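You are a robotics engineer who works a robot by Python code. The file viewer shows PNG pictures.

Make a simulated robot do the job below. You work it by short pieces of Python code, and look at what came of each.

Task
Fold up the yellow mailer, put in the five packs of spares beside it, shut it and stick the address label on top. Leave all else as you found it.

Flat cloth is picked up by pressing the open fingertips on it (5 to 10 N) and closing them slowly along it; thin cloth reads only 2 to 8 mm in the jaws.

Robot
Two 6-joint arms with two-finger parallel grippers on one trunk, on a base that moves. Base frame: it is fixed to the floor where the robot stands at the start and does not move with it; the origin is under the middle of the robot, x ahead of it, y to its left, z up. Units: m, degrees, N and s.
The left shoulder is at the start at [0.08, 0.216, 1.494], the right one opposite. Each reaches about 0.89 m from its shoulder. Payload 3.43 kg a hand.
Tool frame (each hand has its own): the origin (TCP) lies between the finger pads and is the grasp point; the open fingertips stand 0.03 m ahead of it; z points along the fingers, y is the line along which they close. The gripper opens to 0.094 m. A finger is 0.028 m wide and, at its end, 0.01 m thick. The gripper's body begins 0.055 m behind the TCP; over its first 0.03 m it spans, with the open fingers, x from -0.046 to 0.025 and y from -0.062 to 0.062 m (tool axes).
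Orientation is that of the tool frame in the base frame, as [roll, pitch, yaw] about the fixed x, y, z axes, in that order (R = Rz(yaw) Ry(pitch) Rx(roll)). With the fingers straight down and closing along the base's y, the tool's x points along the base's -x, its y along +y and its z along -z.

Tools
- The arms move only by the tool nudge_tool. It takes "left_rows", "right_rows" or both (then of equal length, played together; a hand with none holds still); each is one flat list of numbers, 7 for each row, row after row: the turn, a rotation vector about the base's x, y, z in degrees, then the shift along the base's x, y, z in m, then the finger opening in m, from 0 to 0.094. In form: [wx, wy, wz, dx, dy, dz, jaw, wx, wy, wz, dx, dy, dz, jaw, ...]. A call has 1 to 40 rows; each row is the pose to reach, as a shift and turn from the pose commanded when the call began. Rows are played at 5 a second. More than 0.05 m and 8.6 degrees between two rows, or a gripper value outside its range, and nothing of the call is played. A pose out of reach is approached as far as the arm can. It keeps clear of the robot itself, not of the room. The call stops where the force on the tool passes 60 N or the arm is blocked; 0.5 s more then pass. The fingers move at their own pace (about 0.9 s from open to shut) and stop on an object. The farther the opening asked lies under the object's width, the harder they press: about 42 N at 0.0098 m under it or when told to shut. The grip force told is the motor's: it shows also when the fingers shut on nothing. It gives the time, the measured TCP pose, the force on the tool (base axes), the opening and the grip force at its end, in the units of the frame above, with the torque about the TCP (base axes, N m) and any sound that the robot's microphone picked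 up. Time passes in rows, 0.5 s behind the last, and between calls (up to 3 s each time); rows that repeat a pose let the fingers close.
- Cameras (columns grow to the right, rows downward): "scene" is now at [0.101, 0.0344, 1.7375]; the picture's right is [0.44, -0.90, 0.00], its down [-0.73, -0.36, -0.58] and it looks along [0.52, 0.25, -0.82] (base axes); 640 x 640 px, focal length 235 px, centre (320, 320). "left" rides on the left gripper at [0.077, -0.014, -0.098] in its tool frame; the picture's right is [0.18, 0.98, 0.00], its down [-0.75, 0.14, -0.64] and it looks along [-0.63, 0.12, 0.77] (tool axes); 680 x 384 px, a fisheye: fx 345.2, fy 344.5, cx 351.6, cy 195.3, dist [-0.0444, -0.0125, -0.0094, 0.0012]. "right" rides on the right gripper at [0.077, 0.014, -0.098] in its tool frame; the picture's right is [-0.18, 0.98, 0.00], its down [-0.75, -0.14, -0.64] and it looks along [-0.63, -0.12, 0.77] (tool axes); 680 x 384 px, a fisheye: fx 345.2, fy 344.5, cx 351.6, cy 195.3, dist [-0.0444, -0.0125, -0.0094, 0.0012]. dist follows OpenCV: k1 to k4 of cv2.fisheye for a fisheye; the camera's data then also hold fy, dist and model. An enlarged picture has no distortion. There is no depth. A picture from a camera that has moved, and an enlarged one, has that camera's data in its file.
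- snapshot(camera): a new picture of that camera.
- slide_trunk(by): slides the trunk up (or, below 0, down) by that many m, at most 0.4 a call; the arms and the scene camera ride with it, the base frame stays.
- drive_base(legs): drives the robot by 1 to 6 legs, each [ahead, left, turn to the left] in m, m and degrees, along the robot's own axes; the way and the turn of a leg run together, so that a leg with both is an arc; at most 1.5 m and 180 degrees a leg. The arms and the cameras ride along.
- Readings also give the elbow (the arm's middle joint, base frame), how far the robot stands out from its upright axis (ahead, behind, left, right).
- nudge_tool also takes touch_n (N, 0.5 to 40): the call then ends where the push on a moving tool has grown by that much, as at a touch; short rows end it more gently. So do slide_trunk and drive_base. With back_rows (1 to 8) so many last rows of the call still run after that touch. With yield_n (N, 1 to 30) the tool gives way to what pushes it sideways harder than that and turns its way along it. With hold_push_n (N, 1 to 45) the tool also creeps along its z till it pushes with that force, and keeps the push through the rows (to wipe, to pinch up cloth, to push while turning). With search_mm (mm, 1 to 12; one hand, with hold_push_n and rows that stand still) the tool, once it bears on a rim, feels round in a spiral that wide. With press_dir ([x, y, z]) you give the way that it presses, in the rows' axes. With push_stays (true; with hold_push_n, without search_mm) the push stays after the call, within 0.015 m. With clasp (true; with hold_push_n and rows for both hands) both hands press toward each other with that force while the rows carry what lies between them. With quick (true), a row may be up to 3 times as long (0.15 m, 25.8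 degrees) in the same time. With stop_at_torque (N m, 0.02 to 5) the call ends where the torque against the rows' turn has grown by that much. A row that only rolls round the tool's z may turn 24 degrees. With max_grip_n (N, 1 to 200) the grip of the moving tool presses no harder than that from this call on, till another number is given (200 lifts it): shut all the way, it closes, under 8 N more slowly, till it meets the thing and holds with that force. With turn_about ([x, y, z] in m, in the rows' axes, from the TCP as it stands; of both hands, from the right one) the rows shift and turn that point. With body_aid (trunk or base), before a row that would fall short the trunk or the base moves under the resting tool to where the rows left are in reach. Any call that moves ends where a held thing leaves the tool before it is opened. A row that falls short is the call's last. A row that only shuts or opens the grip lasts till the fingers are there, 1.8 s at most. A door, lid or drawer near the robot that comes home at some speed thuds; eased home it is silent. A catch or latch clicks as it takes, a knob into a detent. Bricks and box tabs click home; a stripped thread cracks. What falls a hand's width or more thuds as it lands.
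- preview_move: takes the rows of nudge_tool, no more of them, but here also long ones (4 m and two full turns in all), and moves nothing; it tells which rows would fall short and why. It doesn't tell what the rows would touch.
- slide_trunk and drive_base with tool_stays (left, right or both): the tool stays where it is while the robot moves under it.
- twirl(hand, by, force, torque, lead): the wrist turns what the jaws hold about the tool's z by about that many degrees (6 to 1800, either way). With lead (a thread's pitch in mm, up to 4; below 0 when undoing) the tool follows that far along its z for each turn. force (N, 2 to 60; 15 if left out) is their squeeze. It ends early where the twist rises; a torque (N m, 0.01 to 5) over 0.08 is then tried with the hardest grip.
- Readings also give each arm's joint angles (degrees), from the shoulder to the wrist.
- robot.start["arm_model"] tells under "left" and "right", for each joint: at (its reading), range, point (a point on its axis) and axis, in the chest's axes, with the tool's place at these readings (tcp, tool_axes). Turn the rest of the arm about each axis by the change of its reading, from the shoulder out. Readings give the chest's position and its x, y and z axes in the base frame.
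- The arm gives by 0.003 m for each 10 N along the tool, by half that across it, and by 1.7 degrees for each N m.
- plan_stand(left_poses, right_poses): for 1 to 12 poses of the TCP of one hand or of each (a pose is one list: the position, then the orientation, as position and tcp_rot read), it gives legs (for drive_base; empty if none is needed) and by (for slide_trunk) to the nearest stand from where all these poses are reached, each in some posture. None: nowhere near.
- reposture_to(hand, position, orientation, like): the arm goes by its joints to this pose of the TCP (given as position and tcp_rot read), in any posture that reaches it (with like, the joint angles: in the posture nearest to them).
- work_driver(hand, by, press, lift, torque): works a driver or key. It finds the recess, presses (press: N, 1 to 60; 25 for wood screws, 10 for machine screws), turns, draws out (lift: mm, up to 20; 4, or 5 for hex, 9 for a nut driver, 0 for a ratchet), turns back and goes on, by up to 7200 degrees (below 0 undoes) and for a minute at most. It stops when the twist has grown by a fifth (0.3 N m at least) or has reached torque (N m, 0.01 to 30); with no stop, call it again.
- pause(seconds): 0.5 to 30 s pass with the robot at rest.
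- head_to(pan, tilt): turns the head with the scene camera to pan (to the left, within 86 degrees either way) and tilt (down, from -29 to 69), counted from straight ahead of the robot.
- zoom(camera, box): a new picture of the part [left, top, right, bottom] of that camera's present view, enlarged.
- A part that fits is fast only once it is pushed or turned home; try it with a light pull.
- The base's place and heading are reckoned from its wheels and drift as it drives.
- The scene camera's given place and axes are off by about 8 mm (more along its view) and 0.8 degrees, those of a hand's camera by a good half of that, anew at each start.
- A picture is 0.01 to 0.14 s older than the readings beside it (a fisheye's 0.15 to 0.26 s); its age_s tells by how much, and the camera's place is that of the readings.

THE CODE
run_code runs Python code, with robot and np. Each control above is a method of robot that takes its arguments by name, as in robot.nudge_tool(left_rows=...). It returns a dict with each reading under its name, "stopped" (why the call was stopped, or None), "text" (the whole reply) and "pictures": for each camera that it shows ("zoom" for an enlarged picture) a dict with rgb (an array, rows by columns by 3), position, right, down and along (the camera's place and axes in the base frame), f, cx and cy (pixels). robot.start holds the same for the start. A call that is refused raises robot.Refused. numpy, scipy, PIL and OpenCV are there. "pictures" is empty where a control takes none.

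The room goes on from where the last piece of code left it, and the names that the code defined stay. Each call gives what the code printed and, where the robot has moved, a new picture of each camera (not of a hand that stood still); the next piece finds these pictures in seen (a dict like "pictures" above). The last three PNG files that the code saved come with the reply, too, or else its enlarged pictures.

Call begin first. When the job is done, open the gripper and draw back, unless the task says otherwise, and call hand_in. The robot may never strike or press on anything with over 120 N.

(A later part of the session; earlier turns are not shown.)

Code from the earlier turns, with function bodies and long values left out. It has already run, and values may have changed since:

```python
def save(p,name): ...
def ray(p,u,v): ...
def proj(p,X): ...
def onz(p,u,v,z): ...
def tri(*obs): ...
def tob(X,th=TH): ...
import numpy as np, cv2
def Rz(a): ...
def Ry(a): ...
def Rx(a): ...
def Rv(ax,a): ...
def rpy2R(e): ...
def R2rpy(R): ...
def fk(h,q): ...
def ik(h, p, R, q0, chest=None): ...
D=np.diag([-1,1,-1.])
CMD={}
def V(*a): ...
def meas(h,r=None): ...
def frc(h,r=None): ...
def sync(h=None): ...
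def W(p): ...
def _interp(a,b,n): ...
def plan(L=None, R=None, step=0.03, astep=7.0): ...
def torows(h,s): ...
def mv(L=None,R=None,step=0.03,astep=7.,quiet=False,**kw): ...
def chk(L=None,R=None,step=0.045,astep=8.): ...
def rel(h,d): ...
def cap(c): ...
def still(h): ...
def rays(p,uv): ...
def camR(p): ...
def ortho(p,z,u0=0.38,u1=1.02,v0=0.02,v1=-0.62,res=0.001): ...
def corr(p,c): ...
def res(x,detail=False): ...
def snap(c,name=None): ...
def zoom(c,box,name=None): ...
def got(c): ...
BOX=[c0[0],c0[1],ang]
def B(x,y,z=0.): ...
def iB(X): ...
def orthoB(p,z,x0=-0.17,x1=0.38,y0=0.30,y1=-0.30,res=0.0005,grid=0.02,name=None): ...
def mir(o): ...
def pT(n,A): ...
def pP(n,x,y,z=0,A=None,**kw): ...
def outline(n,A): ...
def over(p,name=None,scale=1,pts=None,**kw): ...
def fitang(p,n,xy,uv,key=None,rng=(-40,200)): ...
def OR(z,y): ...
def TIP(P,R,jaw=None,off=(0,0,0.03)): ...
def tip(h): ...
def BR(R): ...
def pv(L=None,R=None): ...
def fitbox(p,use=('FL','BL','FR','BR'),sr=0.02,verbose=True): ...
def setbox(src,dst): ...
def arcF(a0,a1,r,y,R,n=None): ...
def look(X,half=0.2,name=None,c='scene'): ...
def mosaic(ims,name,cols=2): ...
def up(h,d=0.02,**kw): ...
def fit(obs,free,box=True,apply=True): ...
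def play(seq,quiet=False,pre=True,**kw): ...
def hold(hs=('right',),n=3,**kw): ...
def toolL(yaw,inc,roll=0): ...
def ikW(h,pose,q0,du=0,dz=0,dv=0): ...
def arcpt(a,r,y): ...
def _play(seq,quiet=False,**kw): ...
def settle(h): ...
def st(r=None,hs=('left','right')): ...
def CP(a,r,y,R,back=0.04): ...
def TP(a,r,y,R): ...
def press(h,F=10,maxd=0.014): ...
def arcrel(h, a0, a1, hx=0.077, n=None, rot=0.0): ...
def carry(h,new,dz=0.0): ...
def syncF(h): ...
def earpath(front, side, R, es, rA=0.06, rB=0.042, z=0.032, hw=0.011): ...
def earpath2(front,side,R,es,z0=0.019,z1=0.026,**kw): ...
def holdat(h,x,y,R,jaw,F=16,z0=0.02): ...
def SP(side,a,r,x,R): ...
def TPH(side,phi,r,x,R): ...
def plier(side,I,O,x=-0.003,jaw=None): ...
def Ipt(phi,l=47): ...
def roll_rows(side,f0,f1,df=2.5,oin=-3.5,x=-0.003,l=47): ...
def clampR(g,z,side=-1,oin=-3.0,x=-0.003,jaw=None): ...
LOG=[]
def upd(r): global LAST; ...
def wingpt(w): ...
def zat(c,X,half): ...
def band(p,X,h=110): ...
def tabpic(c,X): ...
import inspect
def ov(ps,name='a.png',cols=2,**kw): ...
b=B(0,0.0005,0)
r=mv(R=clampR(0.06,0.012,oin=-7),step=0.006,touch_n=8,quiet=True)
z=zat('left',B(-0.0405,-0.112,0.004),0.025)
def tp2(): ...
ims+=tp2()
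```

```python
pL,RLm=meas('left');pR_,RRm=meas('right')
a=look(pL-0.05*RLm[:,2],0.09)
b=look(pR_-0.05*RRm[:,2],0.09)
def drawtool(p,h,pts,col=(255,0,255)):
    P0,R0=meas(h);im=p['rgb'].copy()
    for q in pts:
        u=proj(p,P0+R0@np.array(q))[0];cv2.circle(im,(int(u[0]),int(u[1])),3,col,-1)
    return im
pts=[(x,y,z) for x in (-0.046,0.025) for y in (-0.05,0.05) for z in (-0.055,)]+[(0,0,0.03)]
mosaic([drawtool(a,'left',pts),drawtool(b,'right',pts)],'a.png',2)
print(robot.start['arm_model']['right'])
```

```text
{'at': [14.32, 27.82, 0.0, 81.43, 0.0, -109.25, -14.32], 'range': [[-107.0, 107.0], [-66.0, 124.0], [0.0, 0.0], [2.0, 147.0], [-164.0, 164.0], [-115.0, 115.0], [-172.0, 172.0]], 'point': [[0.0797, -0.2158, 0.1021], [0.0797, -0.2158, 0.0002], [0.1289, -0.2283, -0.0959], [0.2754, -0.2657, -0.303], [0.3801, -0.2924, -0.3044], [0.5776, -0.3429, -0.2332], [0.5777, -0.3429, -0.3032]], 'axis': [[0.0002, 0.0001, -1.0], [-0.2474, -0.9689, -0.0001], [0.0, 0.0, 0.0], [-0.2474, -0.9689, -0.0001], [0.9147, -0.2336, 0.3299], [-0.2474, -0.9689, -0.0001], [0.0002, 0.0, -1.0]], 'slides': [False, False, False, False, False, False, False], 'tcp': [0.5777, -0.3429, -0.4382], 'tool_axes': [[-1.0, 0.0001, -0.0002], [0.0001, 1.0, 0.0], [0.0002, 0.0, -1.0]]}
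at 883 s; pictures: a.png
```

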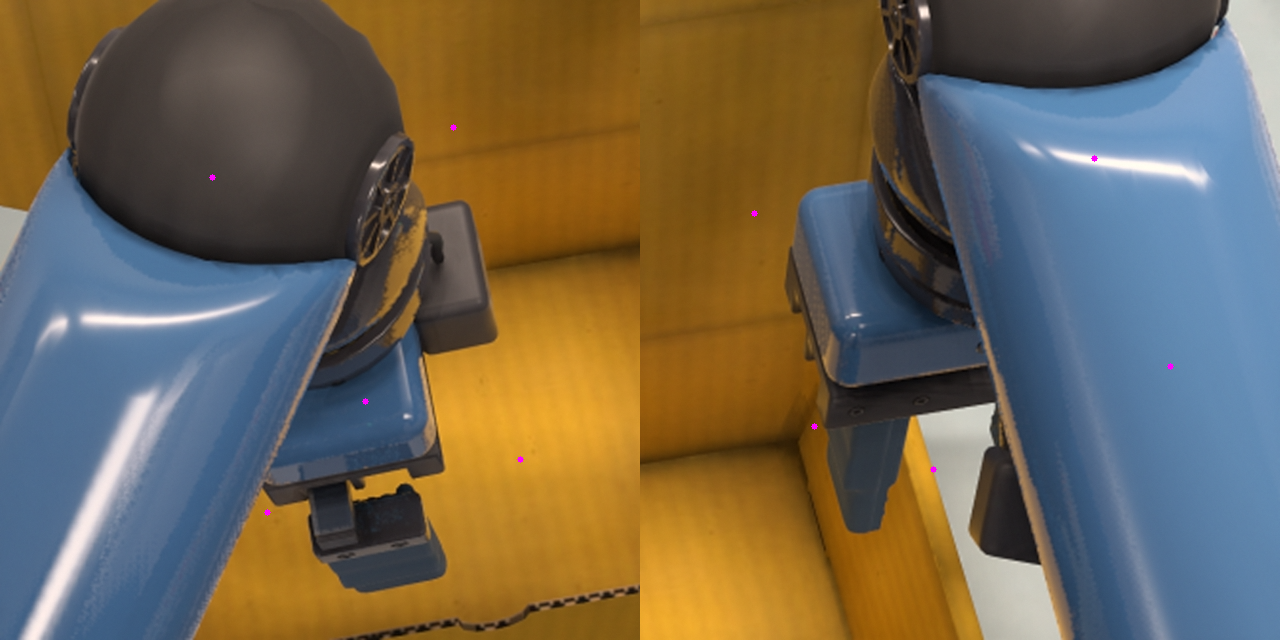

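```python
def clampT(g,z,side=-1,oin=-3.0,x=-0.048,jaw=None,th=25):
    return TIP(B(x,side*(0.121-(oin/1000+g/2)),z),BR(Ry(th)@D),g if jaw is None else jaw)
r=upd(robot.slide_trunk(by=0.06,tool_stays='both'));hold(('left','right'),2);sync();st()
w=[clampT(0.04,0.10,oin=-13,x=-0.07,th=10),clampT(0.04,0.06,oin=-13,x=-0.06,th=18),clampT(0.04,0.02,oin=-13)]
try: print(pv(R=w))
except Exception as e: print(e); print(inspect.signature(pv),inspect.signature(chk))
```

```text
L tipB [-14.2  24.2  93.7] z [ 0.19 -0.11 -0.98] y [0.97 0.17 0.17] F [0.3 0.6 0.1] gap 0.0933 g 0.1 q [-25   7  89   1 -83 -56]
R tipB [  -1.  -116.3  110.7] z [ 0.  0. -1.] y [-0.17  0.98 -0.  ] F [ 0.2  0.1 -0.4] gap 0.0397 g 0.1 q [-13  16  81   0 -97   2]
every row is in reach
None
at 885 s; pictures: scene
```

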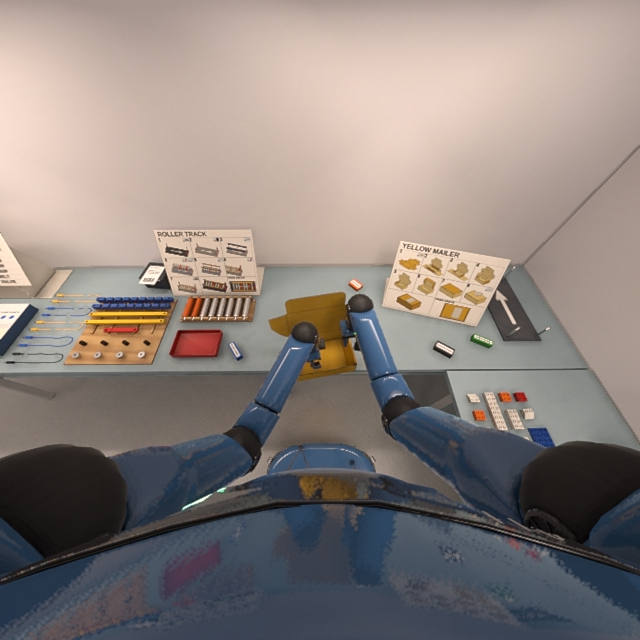

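```python
w=[clampT(0.04,0.10,oin=-13,x=-0.04,th=10),clampT(0.04,0.06,oin=-13,x=-0.045,th=18),clampT(0.04,0.025,oin=-13)]
mv(R=w[0],quiet=True)
r=mv(R=w[1:],step=0.005,astep=2,touch_n=6,quiet=True);st(hs=('right',))
ims=tp2()
if not r['stopped']:
    for g,j,o in [(0.03,0.03,-7),(0.022,0.022,-4),(0.016,0.016,-3)]:
        mv(R=clampT(g,0.025,oin=o,jaw=j),step=0.002,quiet=True);hold(('right',),3);st(hs=('right',))
        ims+=tp2()
mosaic(ims,'a.png',2)
look(B(0,-0.1,0.1),0.16,'b.png');
```

```text
R tipB [ -49.7 -112.5   23.3] z [-0.41 -0.08 -0.91] y [-0.17  0.99 -0.01] F [-0.1 -0.4  0.4] gap 0.0397 g 0.0 q [-13  34  31   1 -90   3]
R tipB [ -50.5 -112.    24.3] z [-0.41 -0.08 -0.91] y [-0.17  0.99 -0.01] F [-0.2  0.3  0.4] gap 0.0298 g 0.0 q [-13  34  31   1 -90   3]
R tipB [ -48.6 -113.    24.4] z [-0.41 -0.07 -0.91] y [-0.17  0.99 -0.  ] F [ 0.   0.1 -0.5] gap 0.0219 g 0.0 q [-13  34  31   1 -90   3]
R tipB [ -50.5 -114.8   23.9] z [-0.41 -0.07 -0.91] y [-0.16  0.99 -0.  ] F [0.2 0.1 1.6] gap 0.0163 g 2.4 q [-12  34  31   1 -90   2]
at 894 s; pictures: scene, right, a.png, b.png
```

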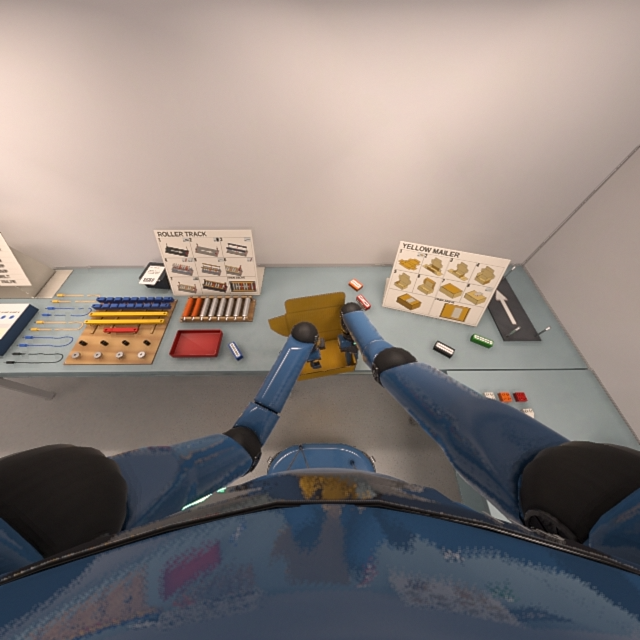

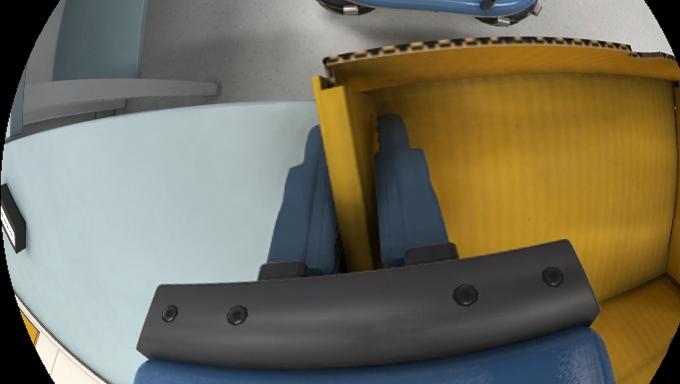

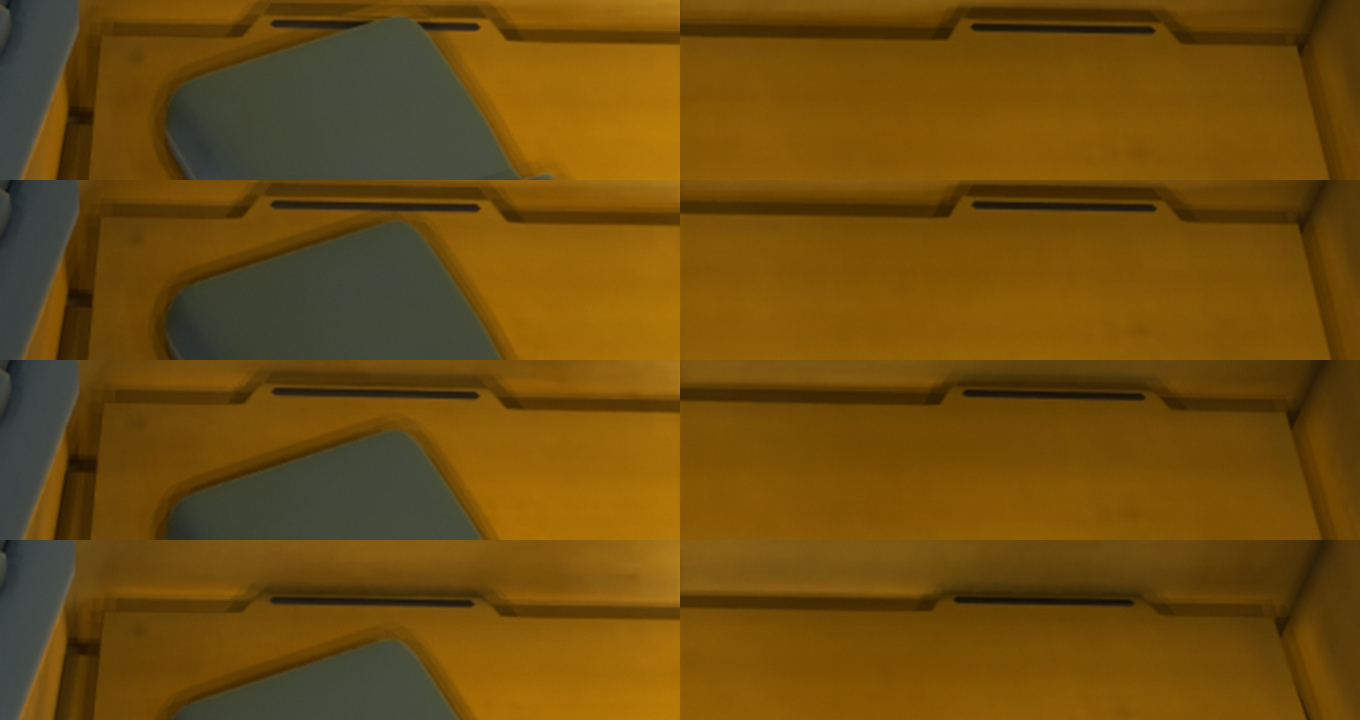

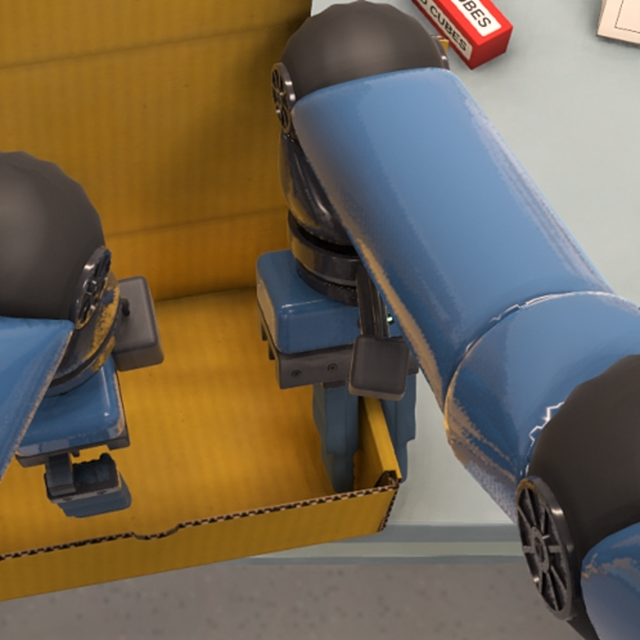

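```python
r=mv(R=clampT(0.016,0.010,oin=-3),step=0.0015,touch_n=7,quiet=True);hold(('right',),2);st(hs=('right',));print(r['stopped'])
ims=tp2()
sync()
print((iB(tip('right'))*1000).round(1))
mosaic(ims,'a.png',2)
```

```text
R tipB [ -47.4 -114.8   17.5] z [-0.41 -0.07 -0.91] y [-0.16  0.99 -0.  ] F [0.1 1.5 1.3] gap 0.0163 g 2.5 q [-12  37  25   1 -86   2]
stopped in row 7 (right hand): the force on the tool changed by as much as was asked; the commanded pose now lies on the row's line, as far along as the tool got
[ -47.4 -114.8   17.5]
at 896 s; pictures: scene, right, a.png
```

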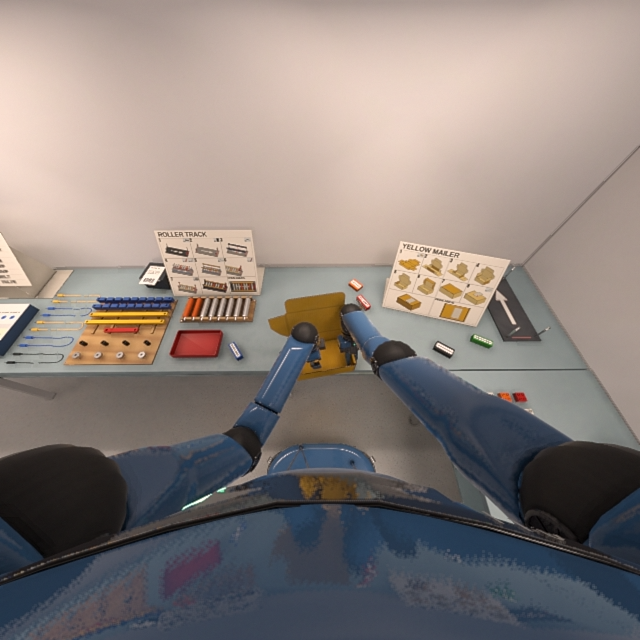

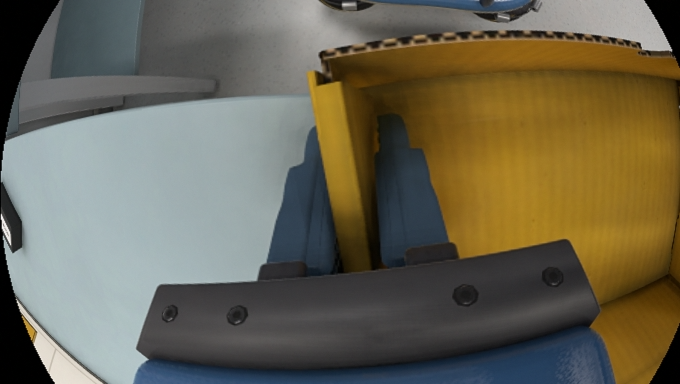

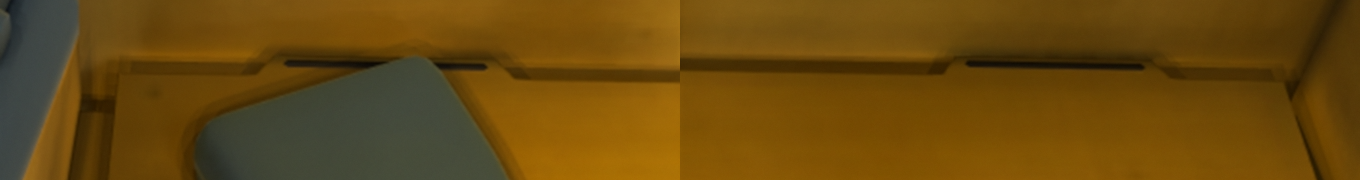

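```python
up('right',0.003)
r=upd(robot.slide_trunk(by=-0.035,tool_stays='both'));hold(('left','right'),2);sync();st()
mv(R=clampT(0.0135,0.0195,oin=-2.0,jaw=0.0),step=0.002,quiet=True,max_grip_n=10);hold(('right',),8);st(hs=('right',))
ims=tp2()
mosaic(ims,'a.png',2)
```

```text
L tipB [-13.9  24.   93.5] z [ 0.19 -0.11 -0.98] y [0.97 0.16 0.17] F [ 0.2  0.2 -0.3] gap 0.0933 g 0.1 q [-25   7  94   1 -89 -55]
R tipB [ -50.2 -116.8   22.1] z [-0.42 -0.07 -0.91] y [-0.17  0.99 -0.  ] F [-0.2 -0.2 -1.3] gap 0.0163 g 0.5 q [ -12   30   45    1 -100    2]
R tipB [ -45.2 -114.7   19.2] z [-0.41 -0.07 -0.91] y [-0.17  0.99 -0.  ] F [-0.8 -0.1  2.7] gap 0.0134 g 8.8 q [-13  31  43   1 -98   3]
at 901 s; pictures: scene, right, a.png
```

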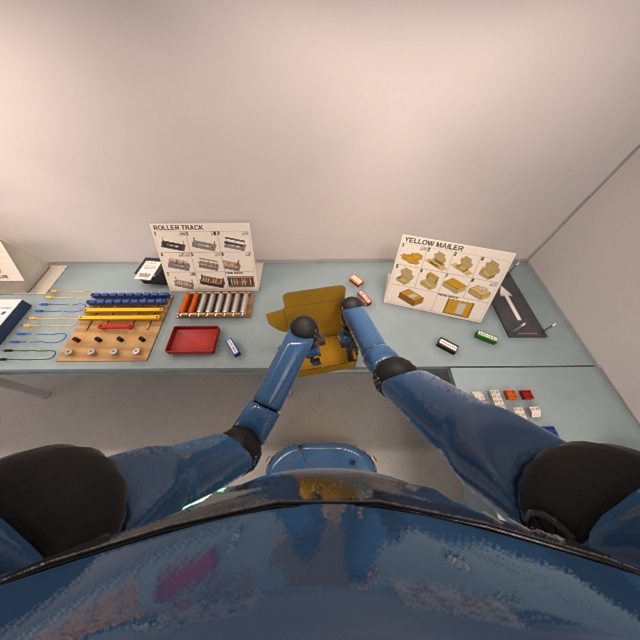

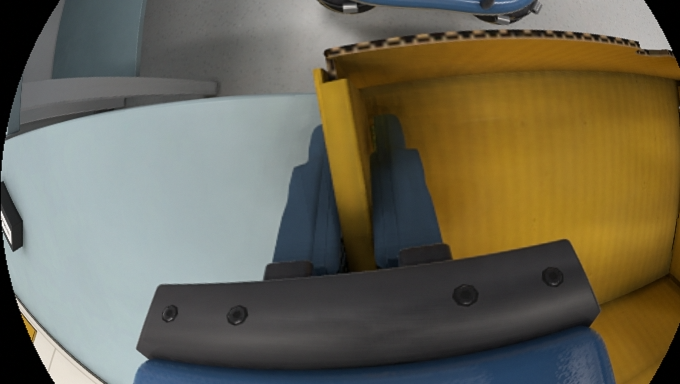

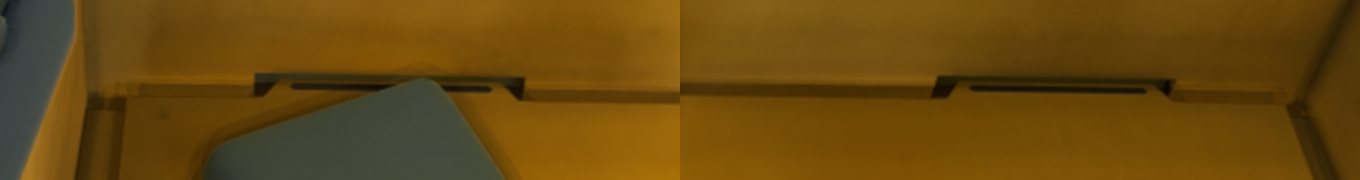

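```python
ims=[];n0=len(LOG)
for i in range(7):
    mv(R=(rel('right',[0,0,-0.002]),None),quiet=True,pre=False,step=0.001);hold(('right',),3);st(hs=('right',));ims+=tp2()
    if frc('right')[2]>34: break
mosaic(ims,'a.png',2)
std=('time','left','right','trunk','robot x','stands','chest','head')
print(set(l for t in LOG[n0:] for l in t.split('\n') if not l.startswith(std)))
```

```text
R tipB [ -45.1 -114.6   19. ] z [-0.41 -0.07 -0.91] y [-0.17  0.99 -0.  ] F [-1.  -1.9  8.1] gap 0.0135 g 8.8 q [-13  31  42   1 -98   3]
R tipB [ -45.8 -115.1   19.2] z [-0.41 -0.07 -0.91] y [-0.16  0.99 -0.  ] F [-0.7 -1.9 10.6] gap 0.0135 g 8.6 q [-13  31  42   1 -98   3]
R tipB [ -45.4 -115.5   16.4] z [-0.41 -0.07 -0.91] y [-0.17  0.99 -0.  ] F [-0.8 -2.5 13.8] gap 0.014 g 9.3 q [-13  31  42   1 -97   3]
R tipB [ -45.6 -115.    17.4] z [-0.4  -0.07 -0.91] y [-0.17  0.99 -0.  ] F [-2.4 -1.1 14.8] gap 0.0137 g 9.1 q [-13  31  42   1 -97   3]
R tipB [ -43.8 -115.    14.4] z [-0.39 -0.07 -0.92] y [-0.17  0.99 -0.  ] F [-3.  -0.5 19.5] gap 0.0137 g 9.0 q [-13  31  42   1 -96   3]
R tipB [ -43.5 -115.4   13.5] z [-0.39 -0.07 -0.92] y [-0.17  0.99 -0.  ] F [-5.5 -2.  23. ] gap 0.0135 g 9.0 q [-13  31  42   1 -96   3]
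R tipB [ -42.6 -113.9   12. ] z [-0.38 -0.07 -0.92] y [-0.17  0.99 -0.  ] F [-7.2 -2.2 25.7] gap 0.0135 g 9.6 q [-13  30  42   1 -95   3]
{'heard: click, click'}
at 911 s; pictures: scene, right, a.png
```

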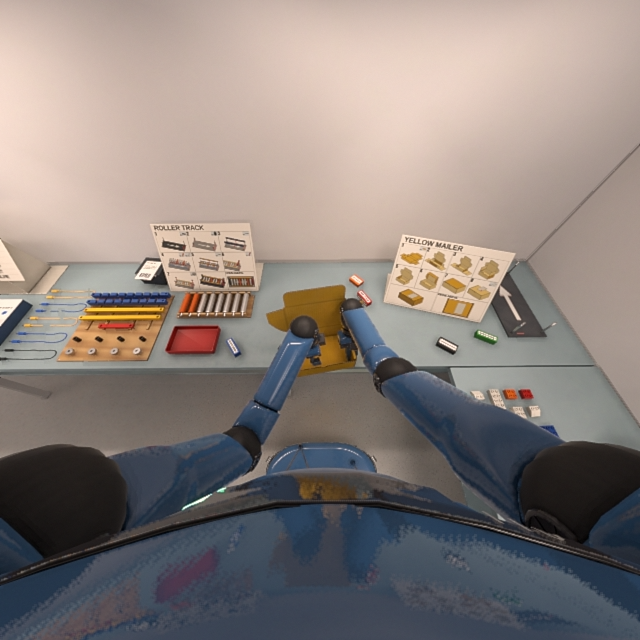

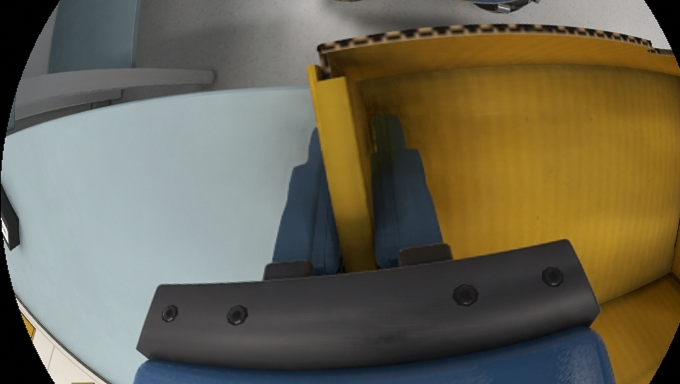

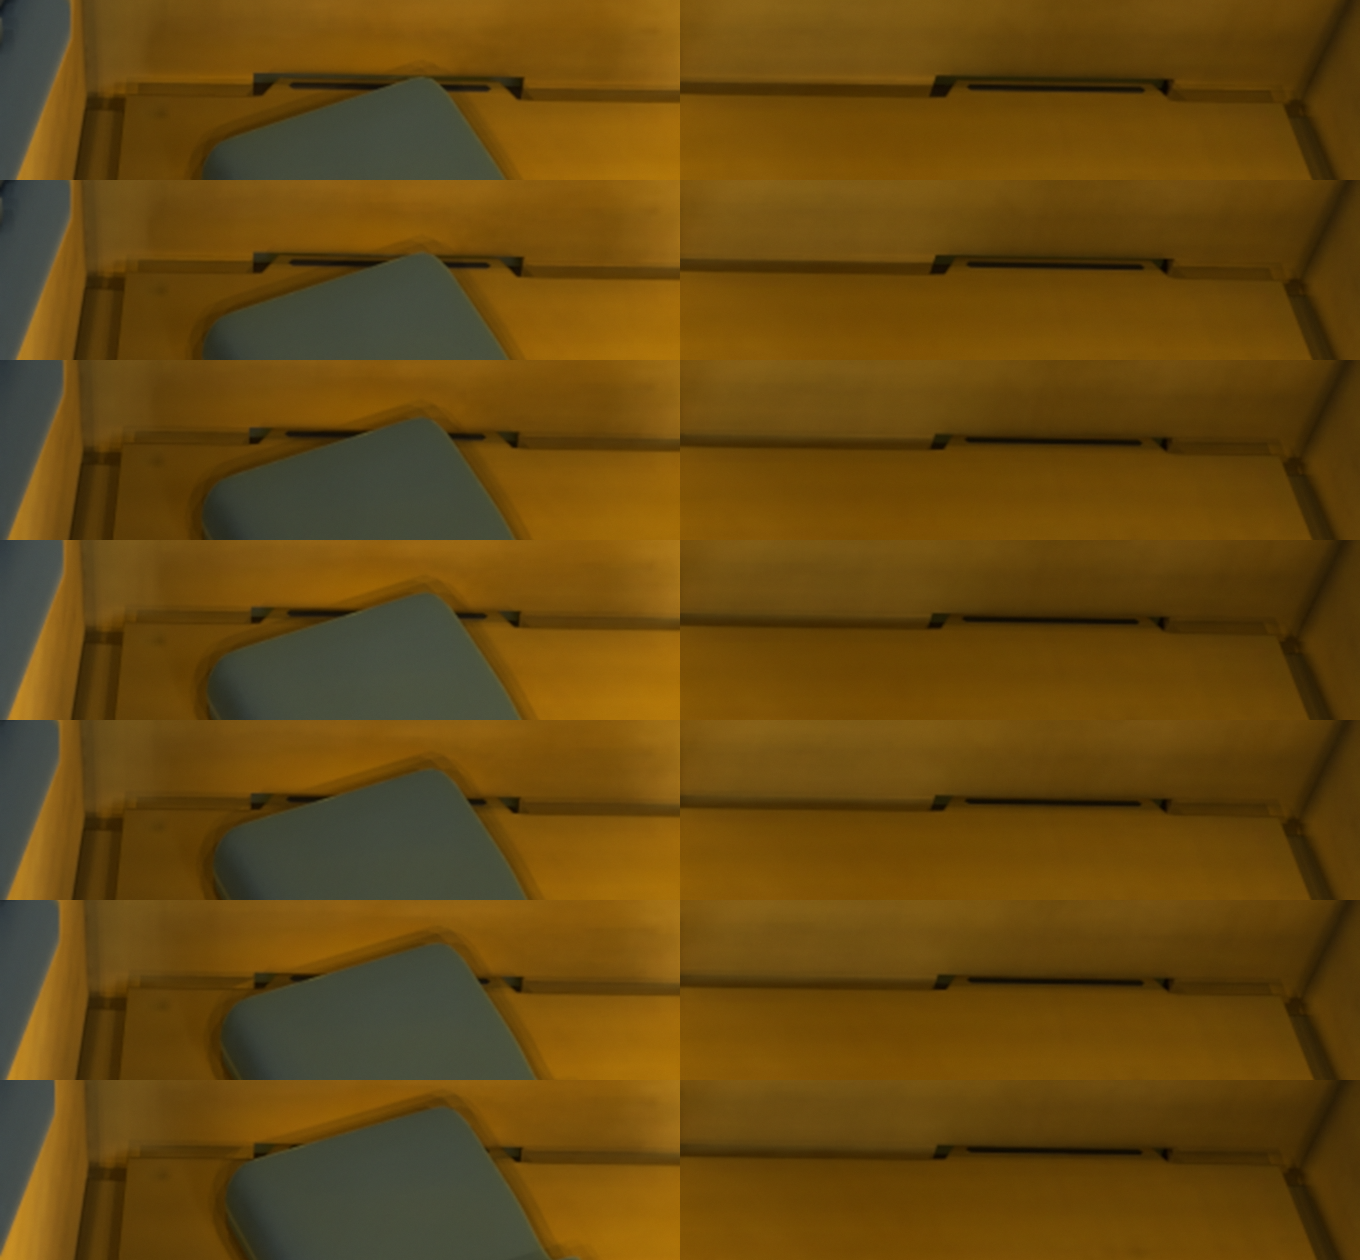

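```python
for i,t in enumerate(LOG[n0:]):
    if 'heard' in t: print(i,[l for l in t.split('\n') if 'heard' in l or 'right_mean' in l or 'right_wrist' in l])
def heard(n=0): return [(i,l) for i,t in enumerate(LOG[n:],n) for l in t.split('\n') if 'heard' in l]
_upd0=upd
def upd(r):
    _upd0(r)
    for l in r.get('text','').split('\n'):
        if 'heard' in l: print('**',l)
    return r
ims=[]
for i in range(3):
    mv(R=(rel('right',[0,0,-0.002]),None),quiet=True,pre=False,step=0.001);hold(('right',),3);st(hs=('right',))
    if frc('right')[2]>30: break
ims+=tp2()
upd(robot.pause(seconds=30));ims+=tp2()
mv(R=(rel('right',[0,0,0]),0.017),quiet=True,pre=False);hold(('right',),4);st(hs=('right',));ims+=tp2()
mv(R=(rel('right',[0,0,0]),0.03),quiet=True,pre=False);hold(('right',),4);st(hs=('right',));ims+=tp2()
mv(R=clampT(0.03,0.025,oin=-10),step=0.003,quiet=True);hold(('right',),3);st(hs=('right',));ims+=tp2()
mosaic(ims,'a.png',2)
print(heard())
```

```text
6 ['right_wrist_force: [0.0, -0.7, 15.8]', 'heard: click, click']
R tipB [ -44.  -114.9   12.1] z [-0.37 -0.07 -0.93] y [-0.17  0.99 -0.  ] F [-8.4 -3.1 27.1] gap 0.014 g 9.2 q [-13  30  42   1 -95   3]
R tipB [ -41.2 -114.3   10.3] z [-0.36 -0.07 -0.93] y [-0.17  0.99 -0.01] F [-8.8 -1.9 31.1] gap 0.014 g 9.7 q [-13  30  43   1 -94   3]
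Traceback (most recent call last):
  File "code114", line 16, in <module>
    mv(R=(rel('right',[0,0,0]),0.017),quiet=True,pre=False);hold(('right',),4);st(hs=('right',));ims+=tp2()
    ~~^^^^^^^^^^^^^^^^^^^^^^^^^^^^^^^^^^^^^^^^^^^^^^^^^^^^^
ValueError: matmul: Input operand 0 does not have enough dimensions (has 0, gufunc core with signature (n?,k),(k,m?)->(n?,m?) requires 1)
at 944 s; pictures: scene, 1208_zoom.png, 1211_zoom.png, 1213_zoom.png
```

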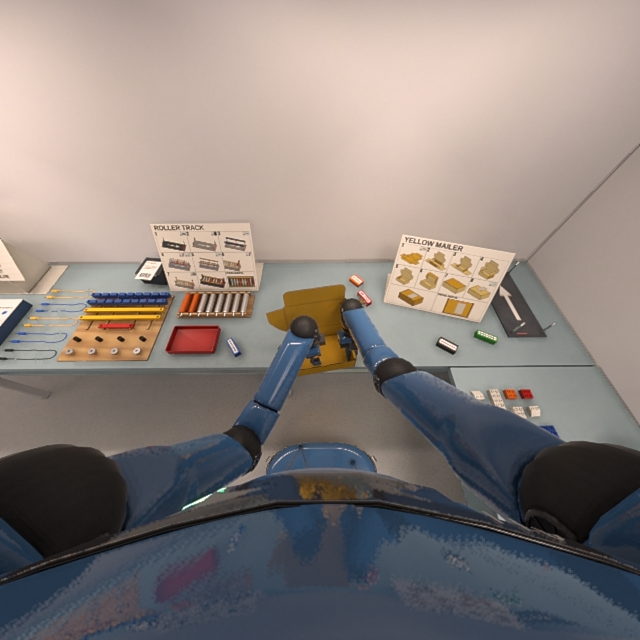

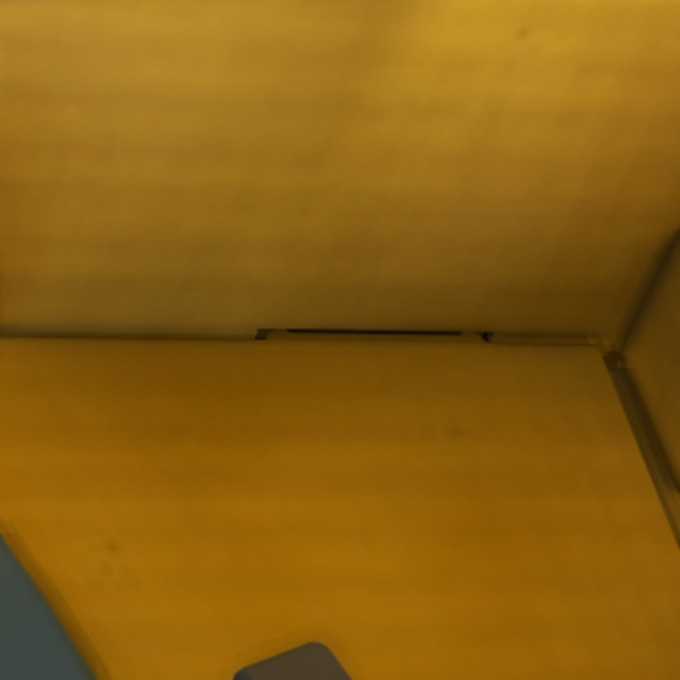

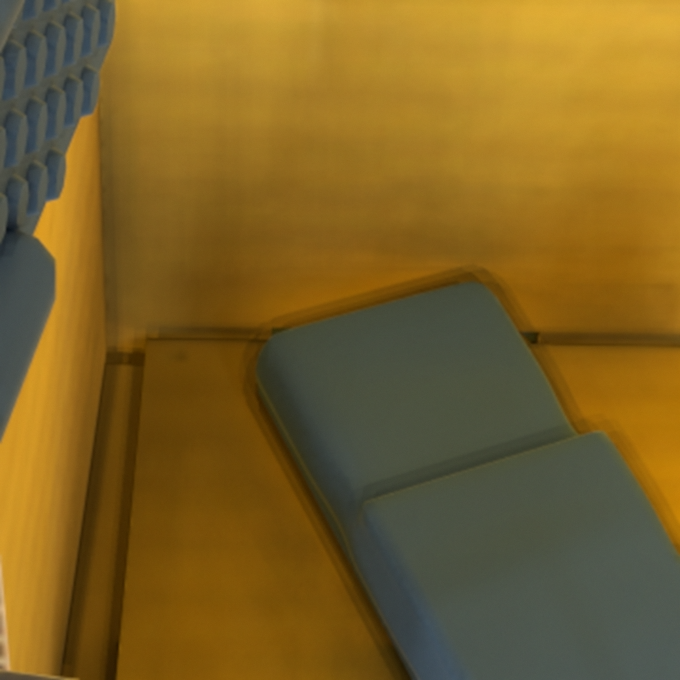

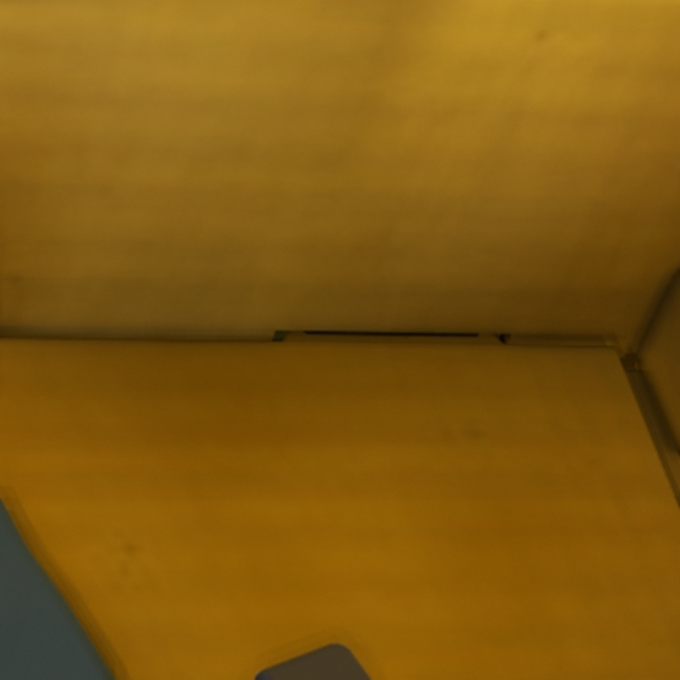

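```python
def jawto(h,g,n=4,**kw):
    r=mv(**{h[0].upper():(CMD[h][0],CMD[h][1],g)},quiet=True,pre=False,**kw);return hold((h,),n)
ims=[]
jawto('right',0.018);st(hs=('right',));ims+=tp2()
mv(R=(rel('right',[0,0,0.02]),None),step=0.003,quiet=True);st(hs=('right',));ims+=tp2()
jawto('right',0.035);st(hs=('right',));ims+=tp2()
mv(R=[clampT(0.035,0.06,oin=-11,x=-0.045,th=18),clampT(0.035,0.11,oin=-11,x=-0.04,th=5)],step=0.01,quiet=True);st(hs=('right',));ims+=tp2()
mosaic(ims,'a.png',2)
print(heard())
```

```text
R tipB [ -38.6 -113.9   10.1] z [-0.36 -0.06 -0.93] y [-0.16  0.99 -0.  ] F [ 1.8 -1.  33.9] gap 0.0176 g 0.0 q [-13  30  43   1 -94   3]
R tipB [ -46.6 -114.1   20.6] z [-0.42 -0.07 -0.91] y [-0.16  0.99 -0.  ] F [-0.7  0.1 -0.7] gap 0.0176 g 0.0 q [-13  30  43   1 -99   3]
R tipB [ -46.5 -114.    20.3] z [-0.42 -0.07 -0.91] y [-0.17  0.99 -0.  ] F [ 0.8 -0.5 -0.8] gap 0.0347 g 0.2 q [-13  31  43   1 -99   3]
R tipB [ -39.7 -112.2  110.1] z [-0.09 -0.02 -1.  ] y [-0.17  0.99 -0.  ] F [-0.4 -0.3 -0.3] gap 0.0347 g 0.0 q [ -13   14   90    0 -108    3]
[(203, 'heard: click, click')]
at 951 s; pictures: scene, right, a.png
```

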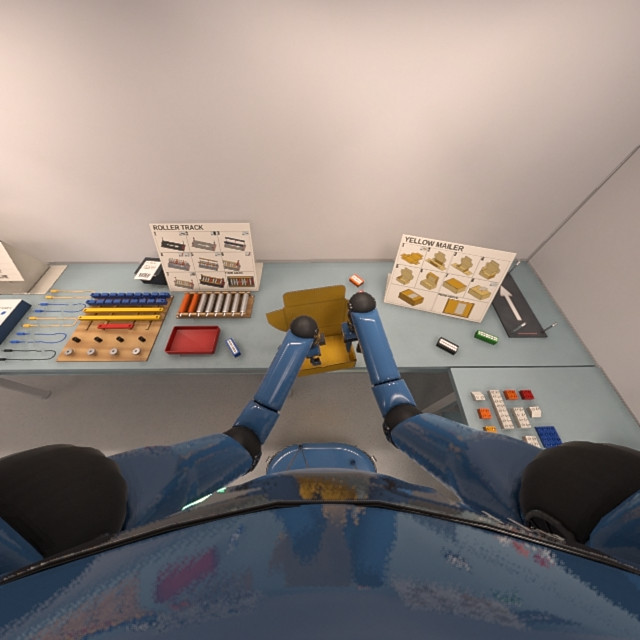

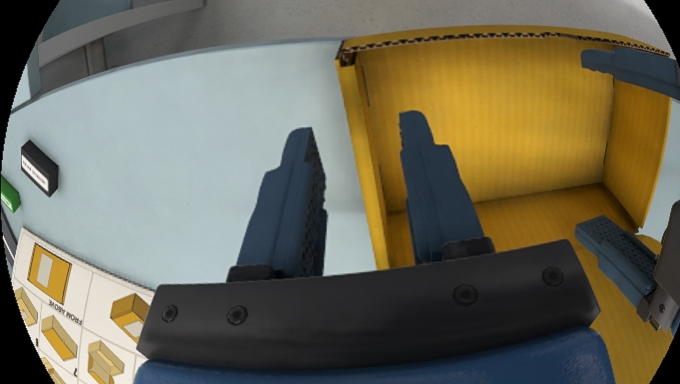

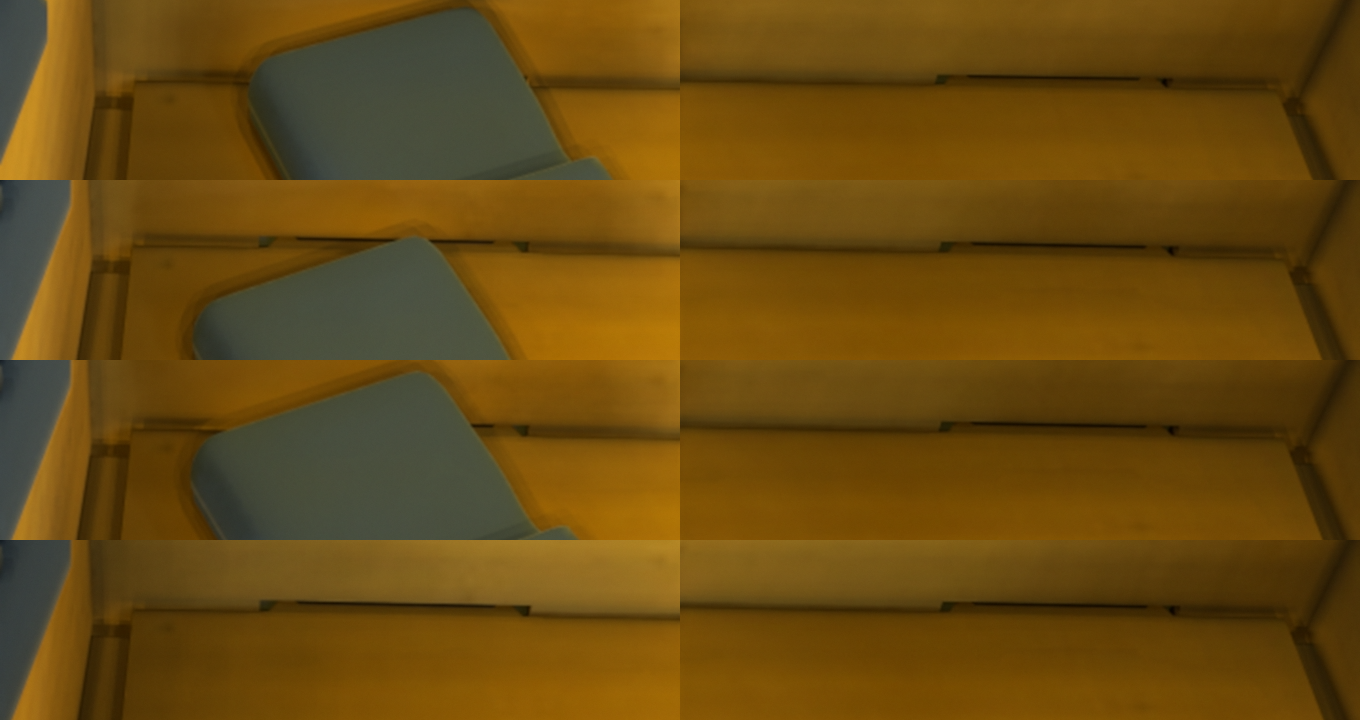

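```python
mv(L=[TIP(B(-0.02,0.03,0.115),CMD['left'][1],0.04),clampT(0.04,0.115,side=1,oin=-13,x=-0.04,th=3)],quiet=True)
mv(R=TIP(B(-0.012,-0.02,0.10),BR(Ry(-10)@Rx(8)@Rz(90)@D),0.094),quiet=True)
hold(('left','right'),2);st()
def tp2L(): return [tabpic('right',B(0.0405,0.112,0.004)),tabpic('right',B(-0.0405,0.112,0.004))]
ims=tp2L();mosaic(ims,'a.png',2)
z1=zat('right',B(0,0.112,0.03),0.10);z2=zat('left',B(-0.02,0.112,0.05),0.09)
ov([z1,z2],'b.png')
```

```text
L tipB [-38.8 114.7 115.9] z [-0.06 -0.   -1.  ] y [-0.16  0.99  0.01] F [-0.6 -0.1  0.4] gap 0.0399 g 0.1 q [ -16    7   99    1 -109   26]
R tipB [-10.2 -17.4  97.9] z [ 0.15  0.16 -0.98] y [-0.97 -0.16 -0.17] F [-0.2  0.2 -0.5] gap 0.0936 g 0.1 q [-22  10  92   6 -90 -78]
at 958 s; pictures: scene, right, left, a.png, b.png
```

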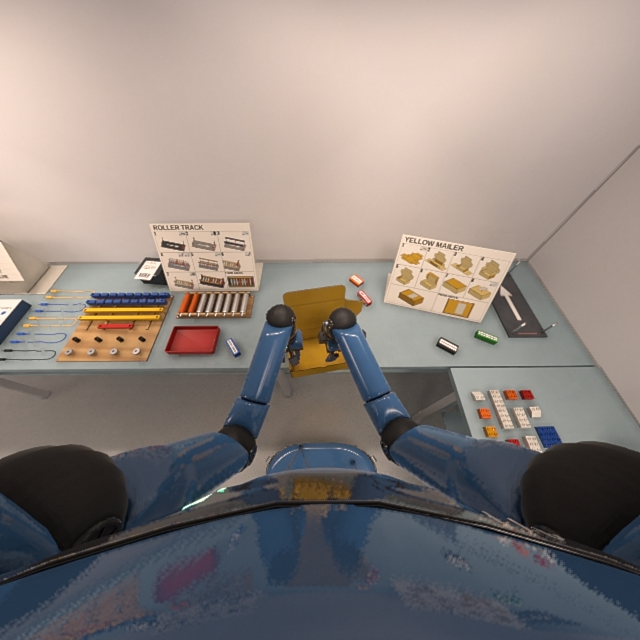

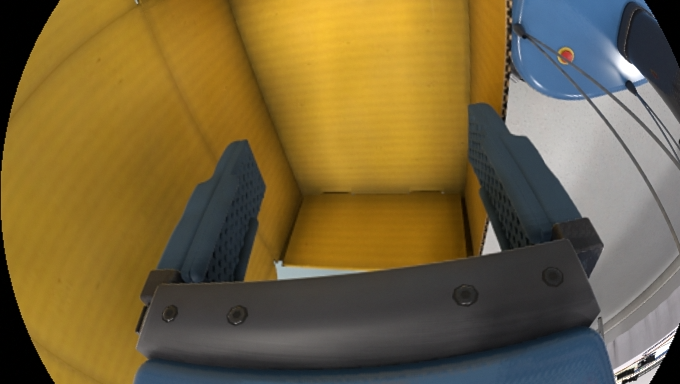

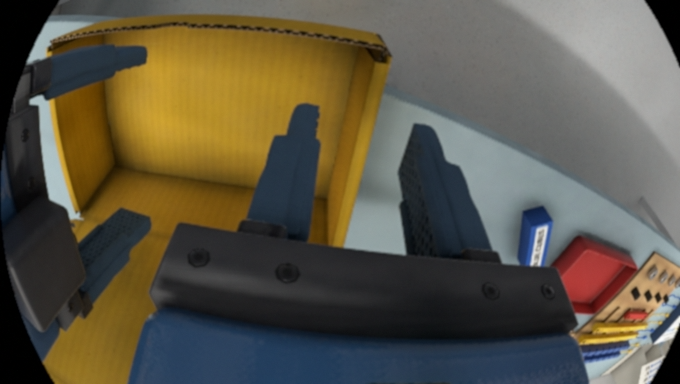

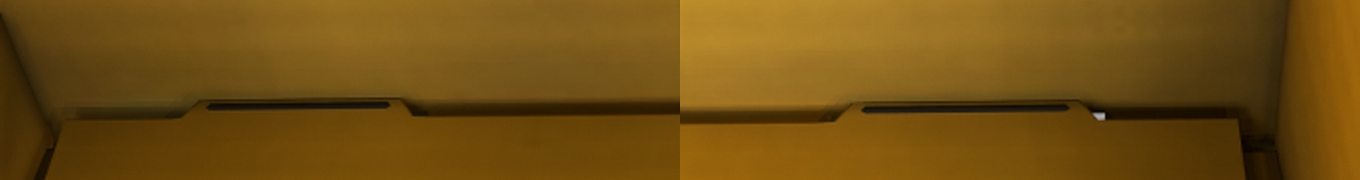

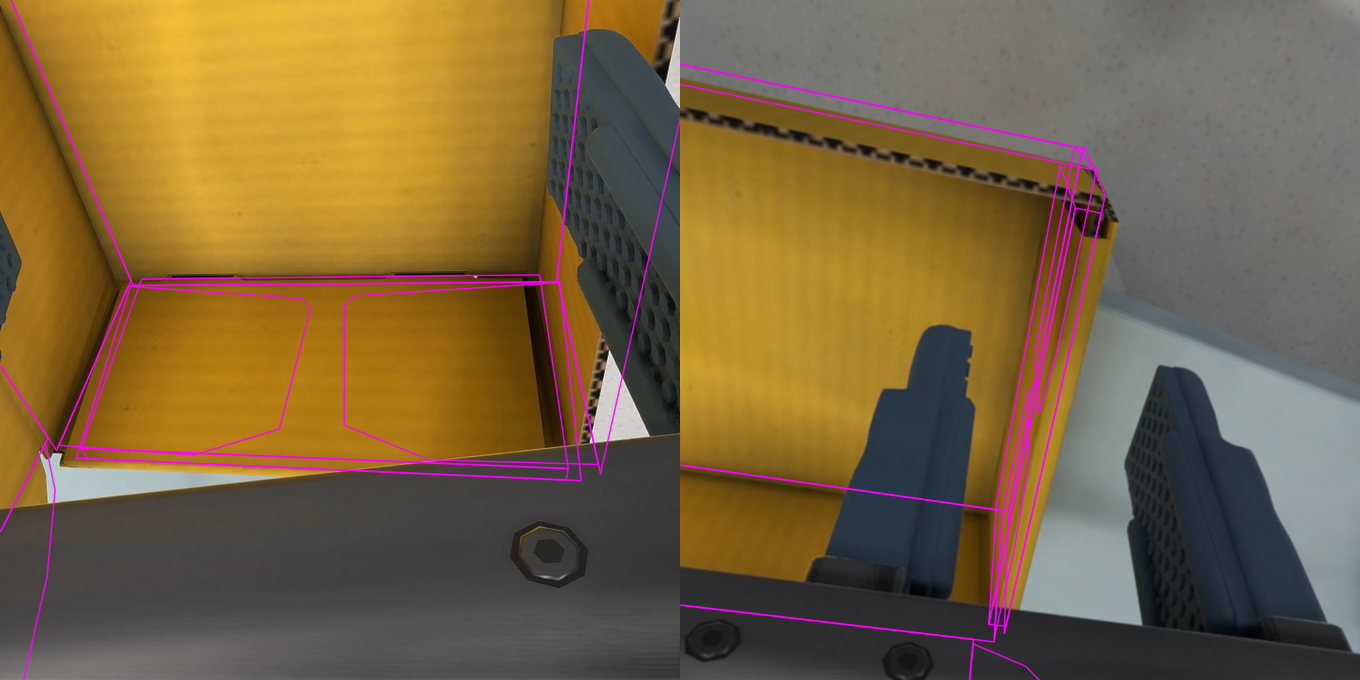

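```python
b=B(0.005,0.001,0);BOX[0],BOX[1]=b[0],b[1]
w=[clampT(0.04,0.10,side=1,oin=-14,x=-0.04,th=10),clampT(0.04,0.06,side=1,oin=-14,x=-0.045,th=18),clampT(0.04,0.024,side=1,oin=-14)]
mv(L=w[0],quiet=True)
r=mv(L=w[1:],step=0.005,astep=2,touch_n=6,quiet=True);st(hs=('left',))
ims=tp2L()
if not r['stopped']:
    for g,j,o in [(0.028,0.028,-8),(0.020,0.020,-5),(0.016,0.016,-3)]:
        mv(L=clampT(g,0.024,side=1,oin=o,jaw=j),step=0.002,quiet=True);hold(('left',),3);st(hs=('left',))
        ims+=tp2L()
    mv(L=clampT(0.0135,0.022,side=1,oin=-2.5,jaw=0.0),step=0.002,quiet=True,max_grip_n=10);hold(('left',),8);st(hs=('left',));ims+=tp2L()
mosaic(ims,'a.png',2)
```

```text
L tipB [-47.8 115.7  25.4] z [-0.42 -0.07 -0.9 ] y [-0.17  0.99  0.01] F [ 0.4 -0.1 -0.2] gap 0.0399 g 0.0 q [ -11   21   60    9 -104   22]
L tipB [-47.5 115.6  25.1] z [-0.42 -0.06 -0.9 ] y [-0.17  0.99  0.01] F [ 0.1 -0.3  1.4] gap 0.0279 g 0.1 q [ -11   21   60    9 -104   22]
L tipB [-49.5 114.3  24.7] z [-0.42 -0.06 -0.9 ] y [-0.17  0.99  0.01] F [-0.   0.2 -0.3] gap 0.0199 g 0.1 q [ -11   21   60    9 -104   22]
L tipB [-49.1 114.1  25.1] z [-0.42 -0.07 -0.9 ] y [-0.17  0.99  0.  ] F [0.7 0.1 0.6] gap 0.0159 g 0.0 q [ -11   21   60    9 -104   22]
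L tipB [-47.6 117.8  23.8] z [-0.42 -0.07 -0.91] y [-0.17  0.99  0.  ] F [-0.9  1.   4.2] gap 0.0133 g 8.6 q [ -11   21   59    9 -104   22]
at 971 s; pictures: scene, left, a.png
```

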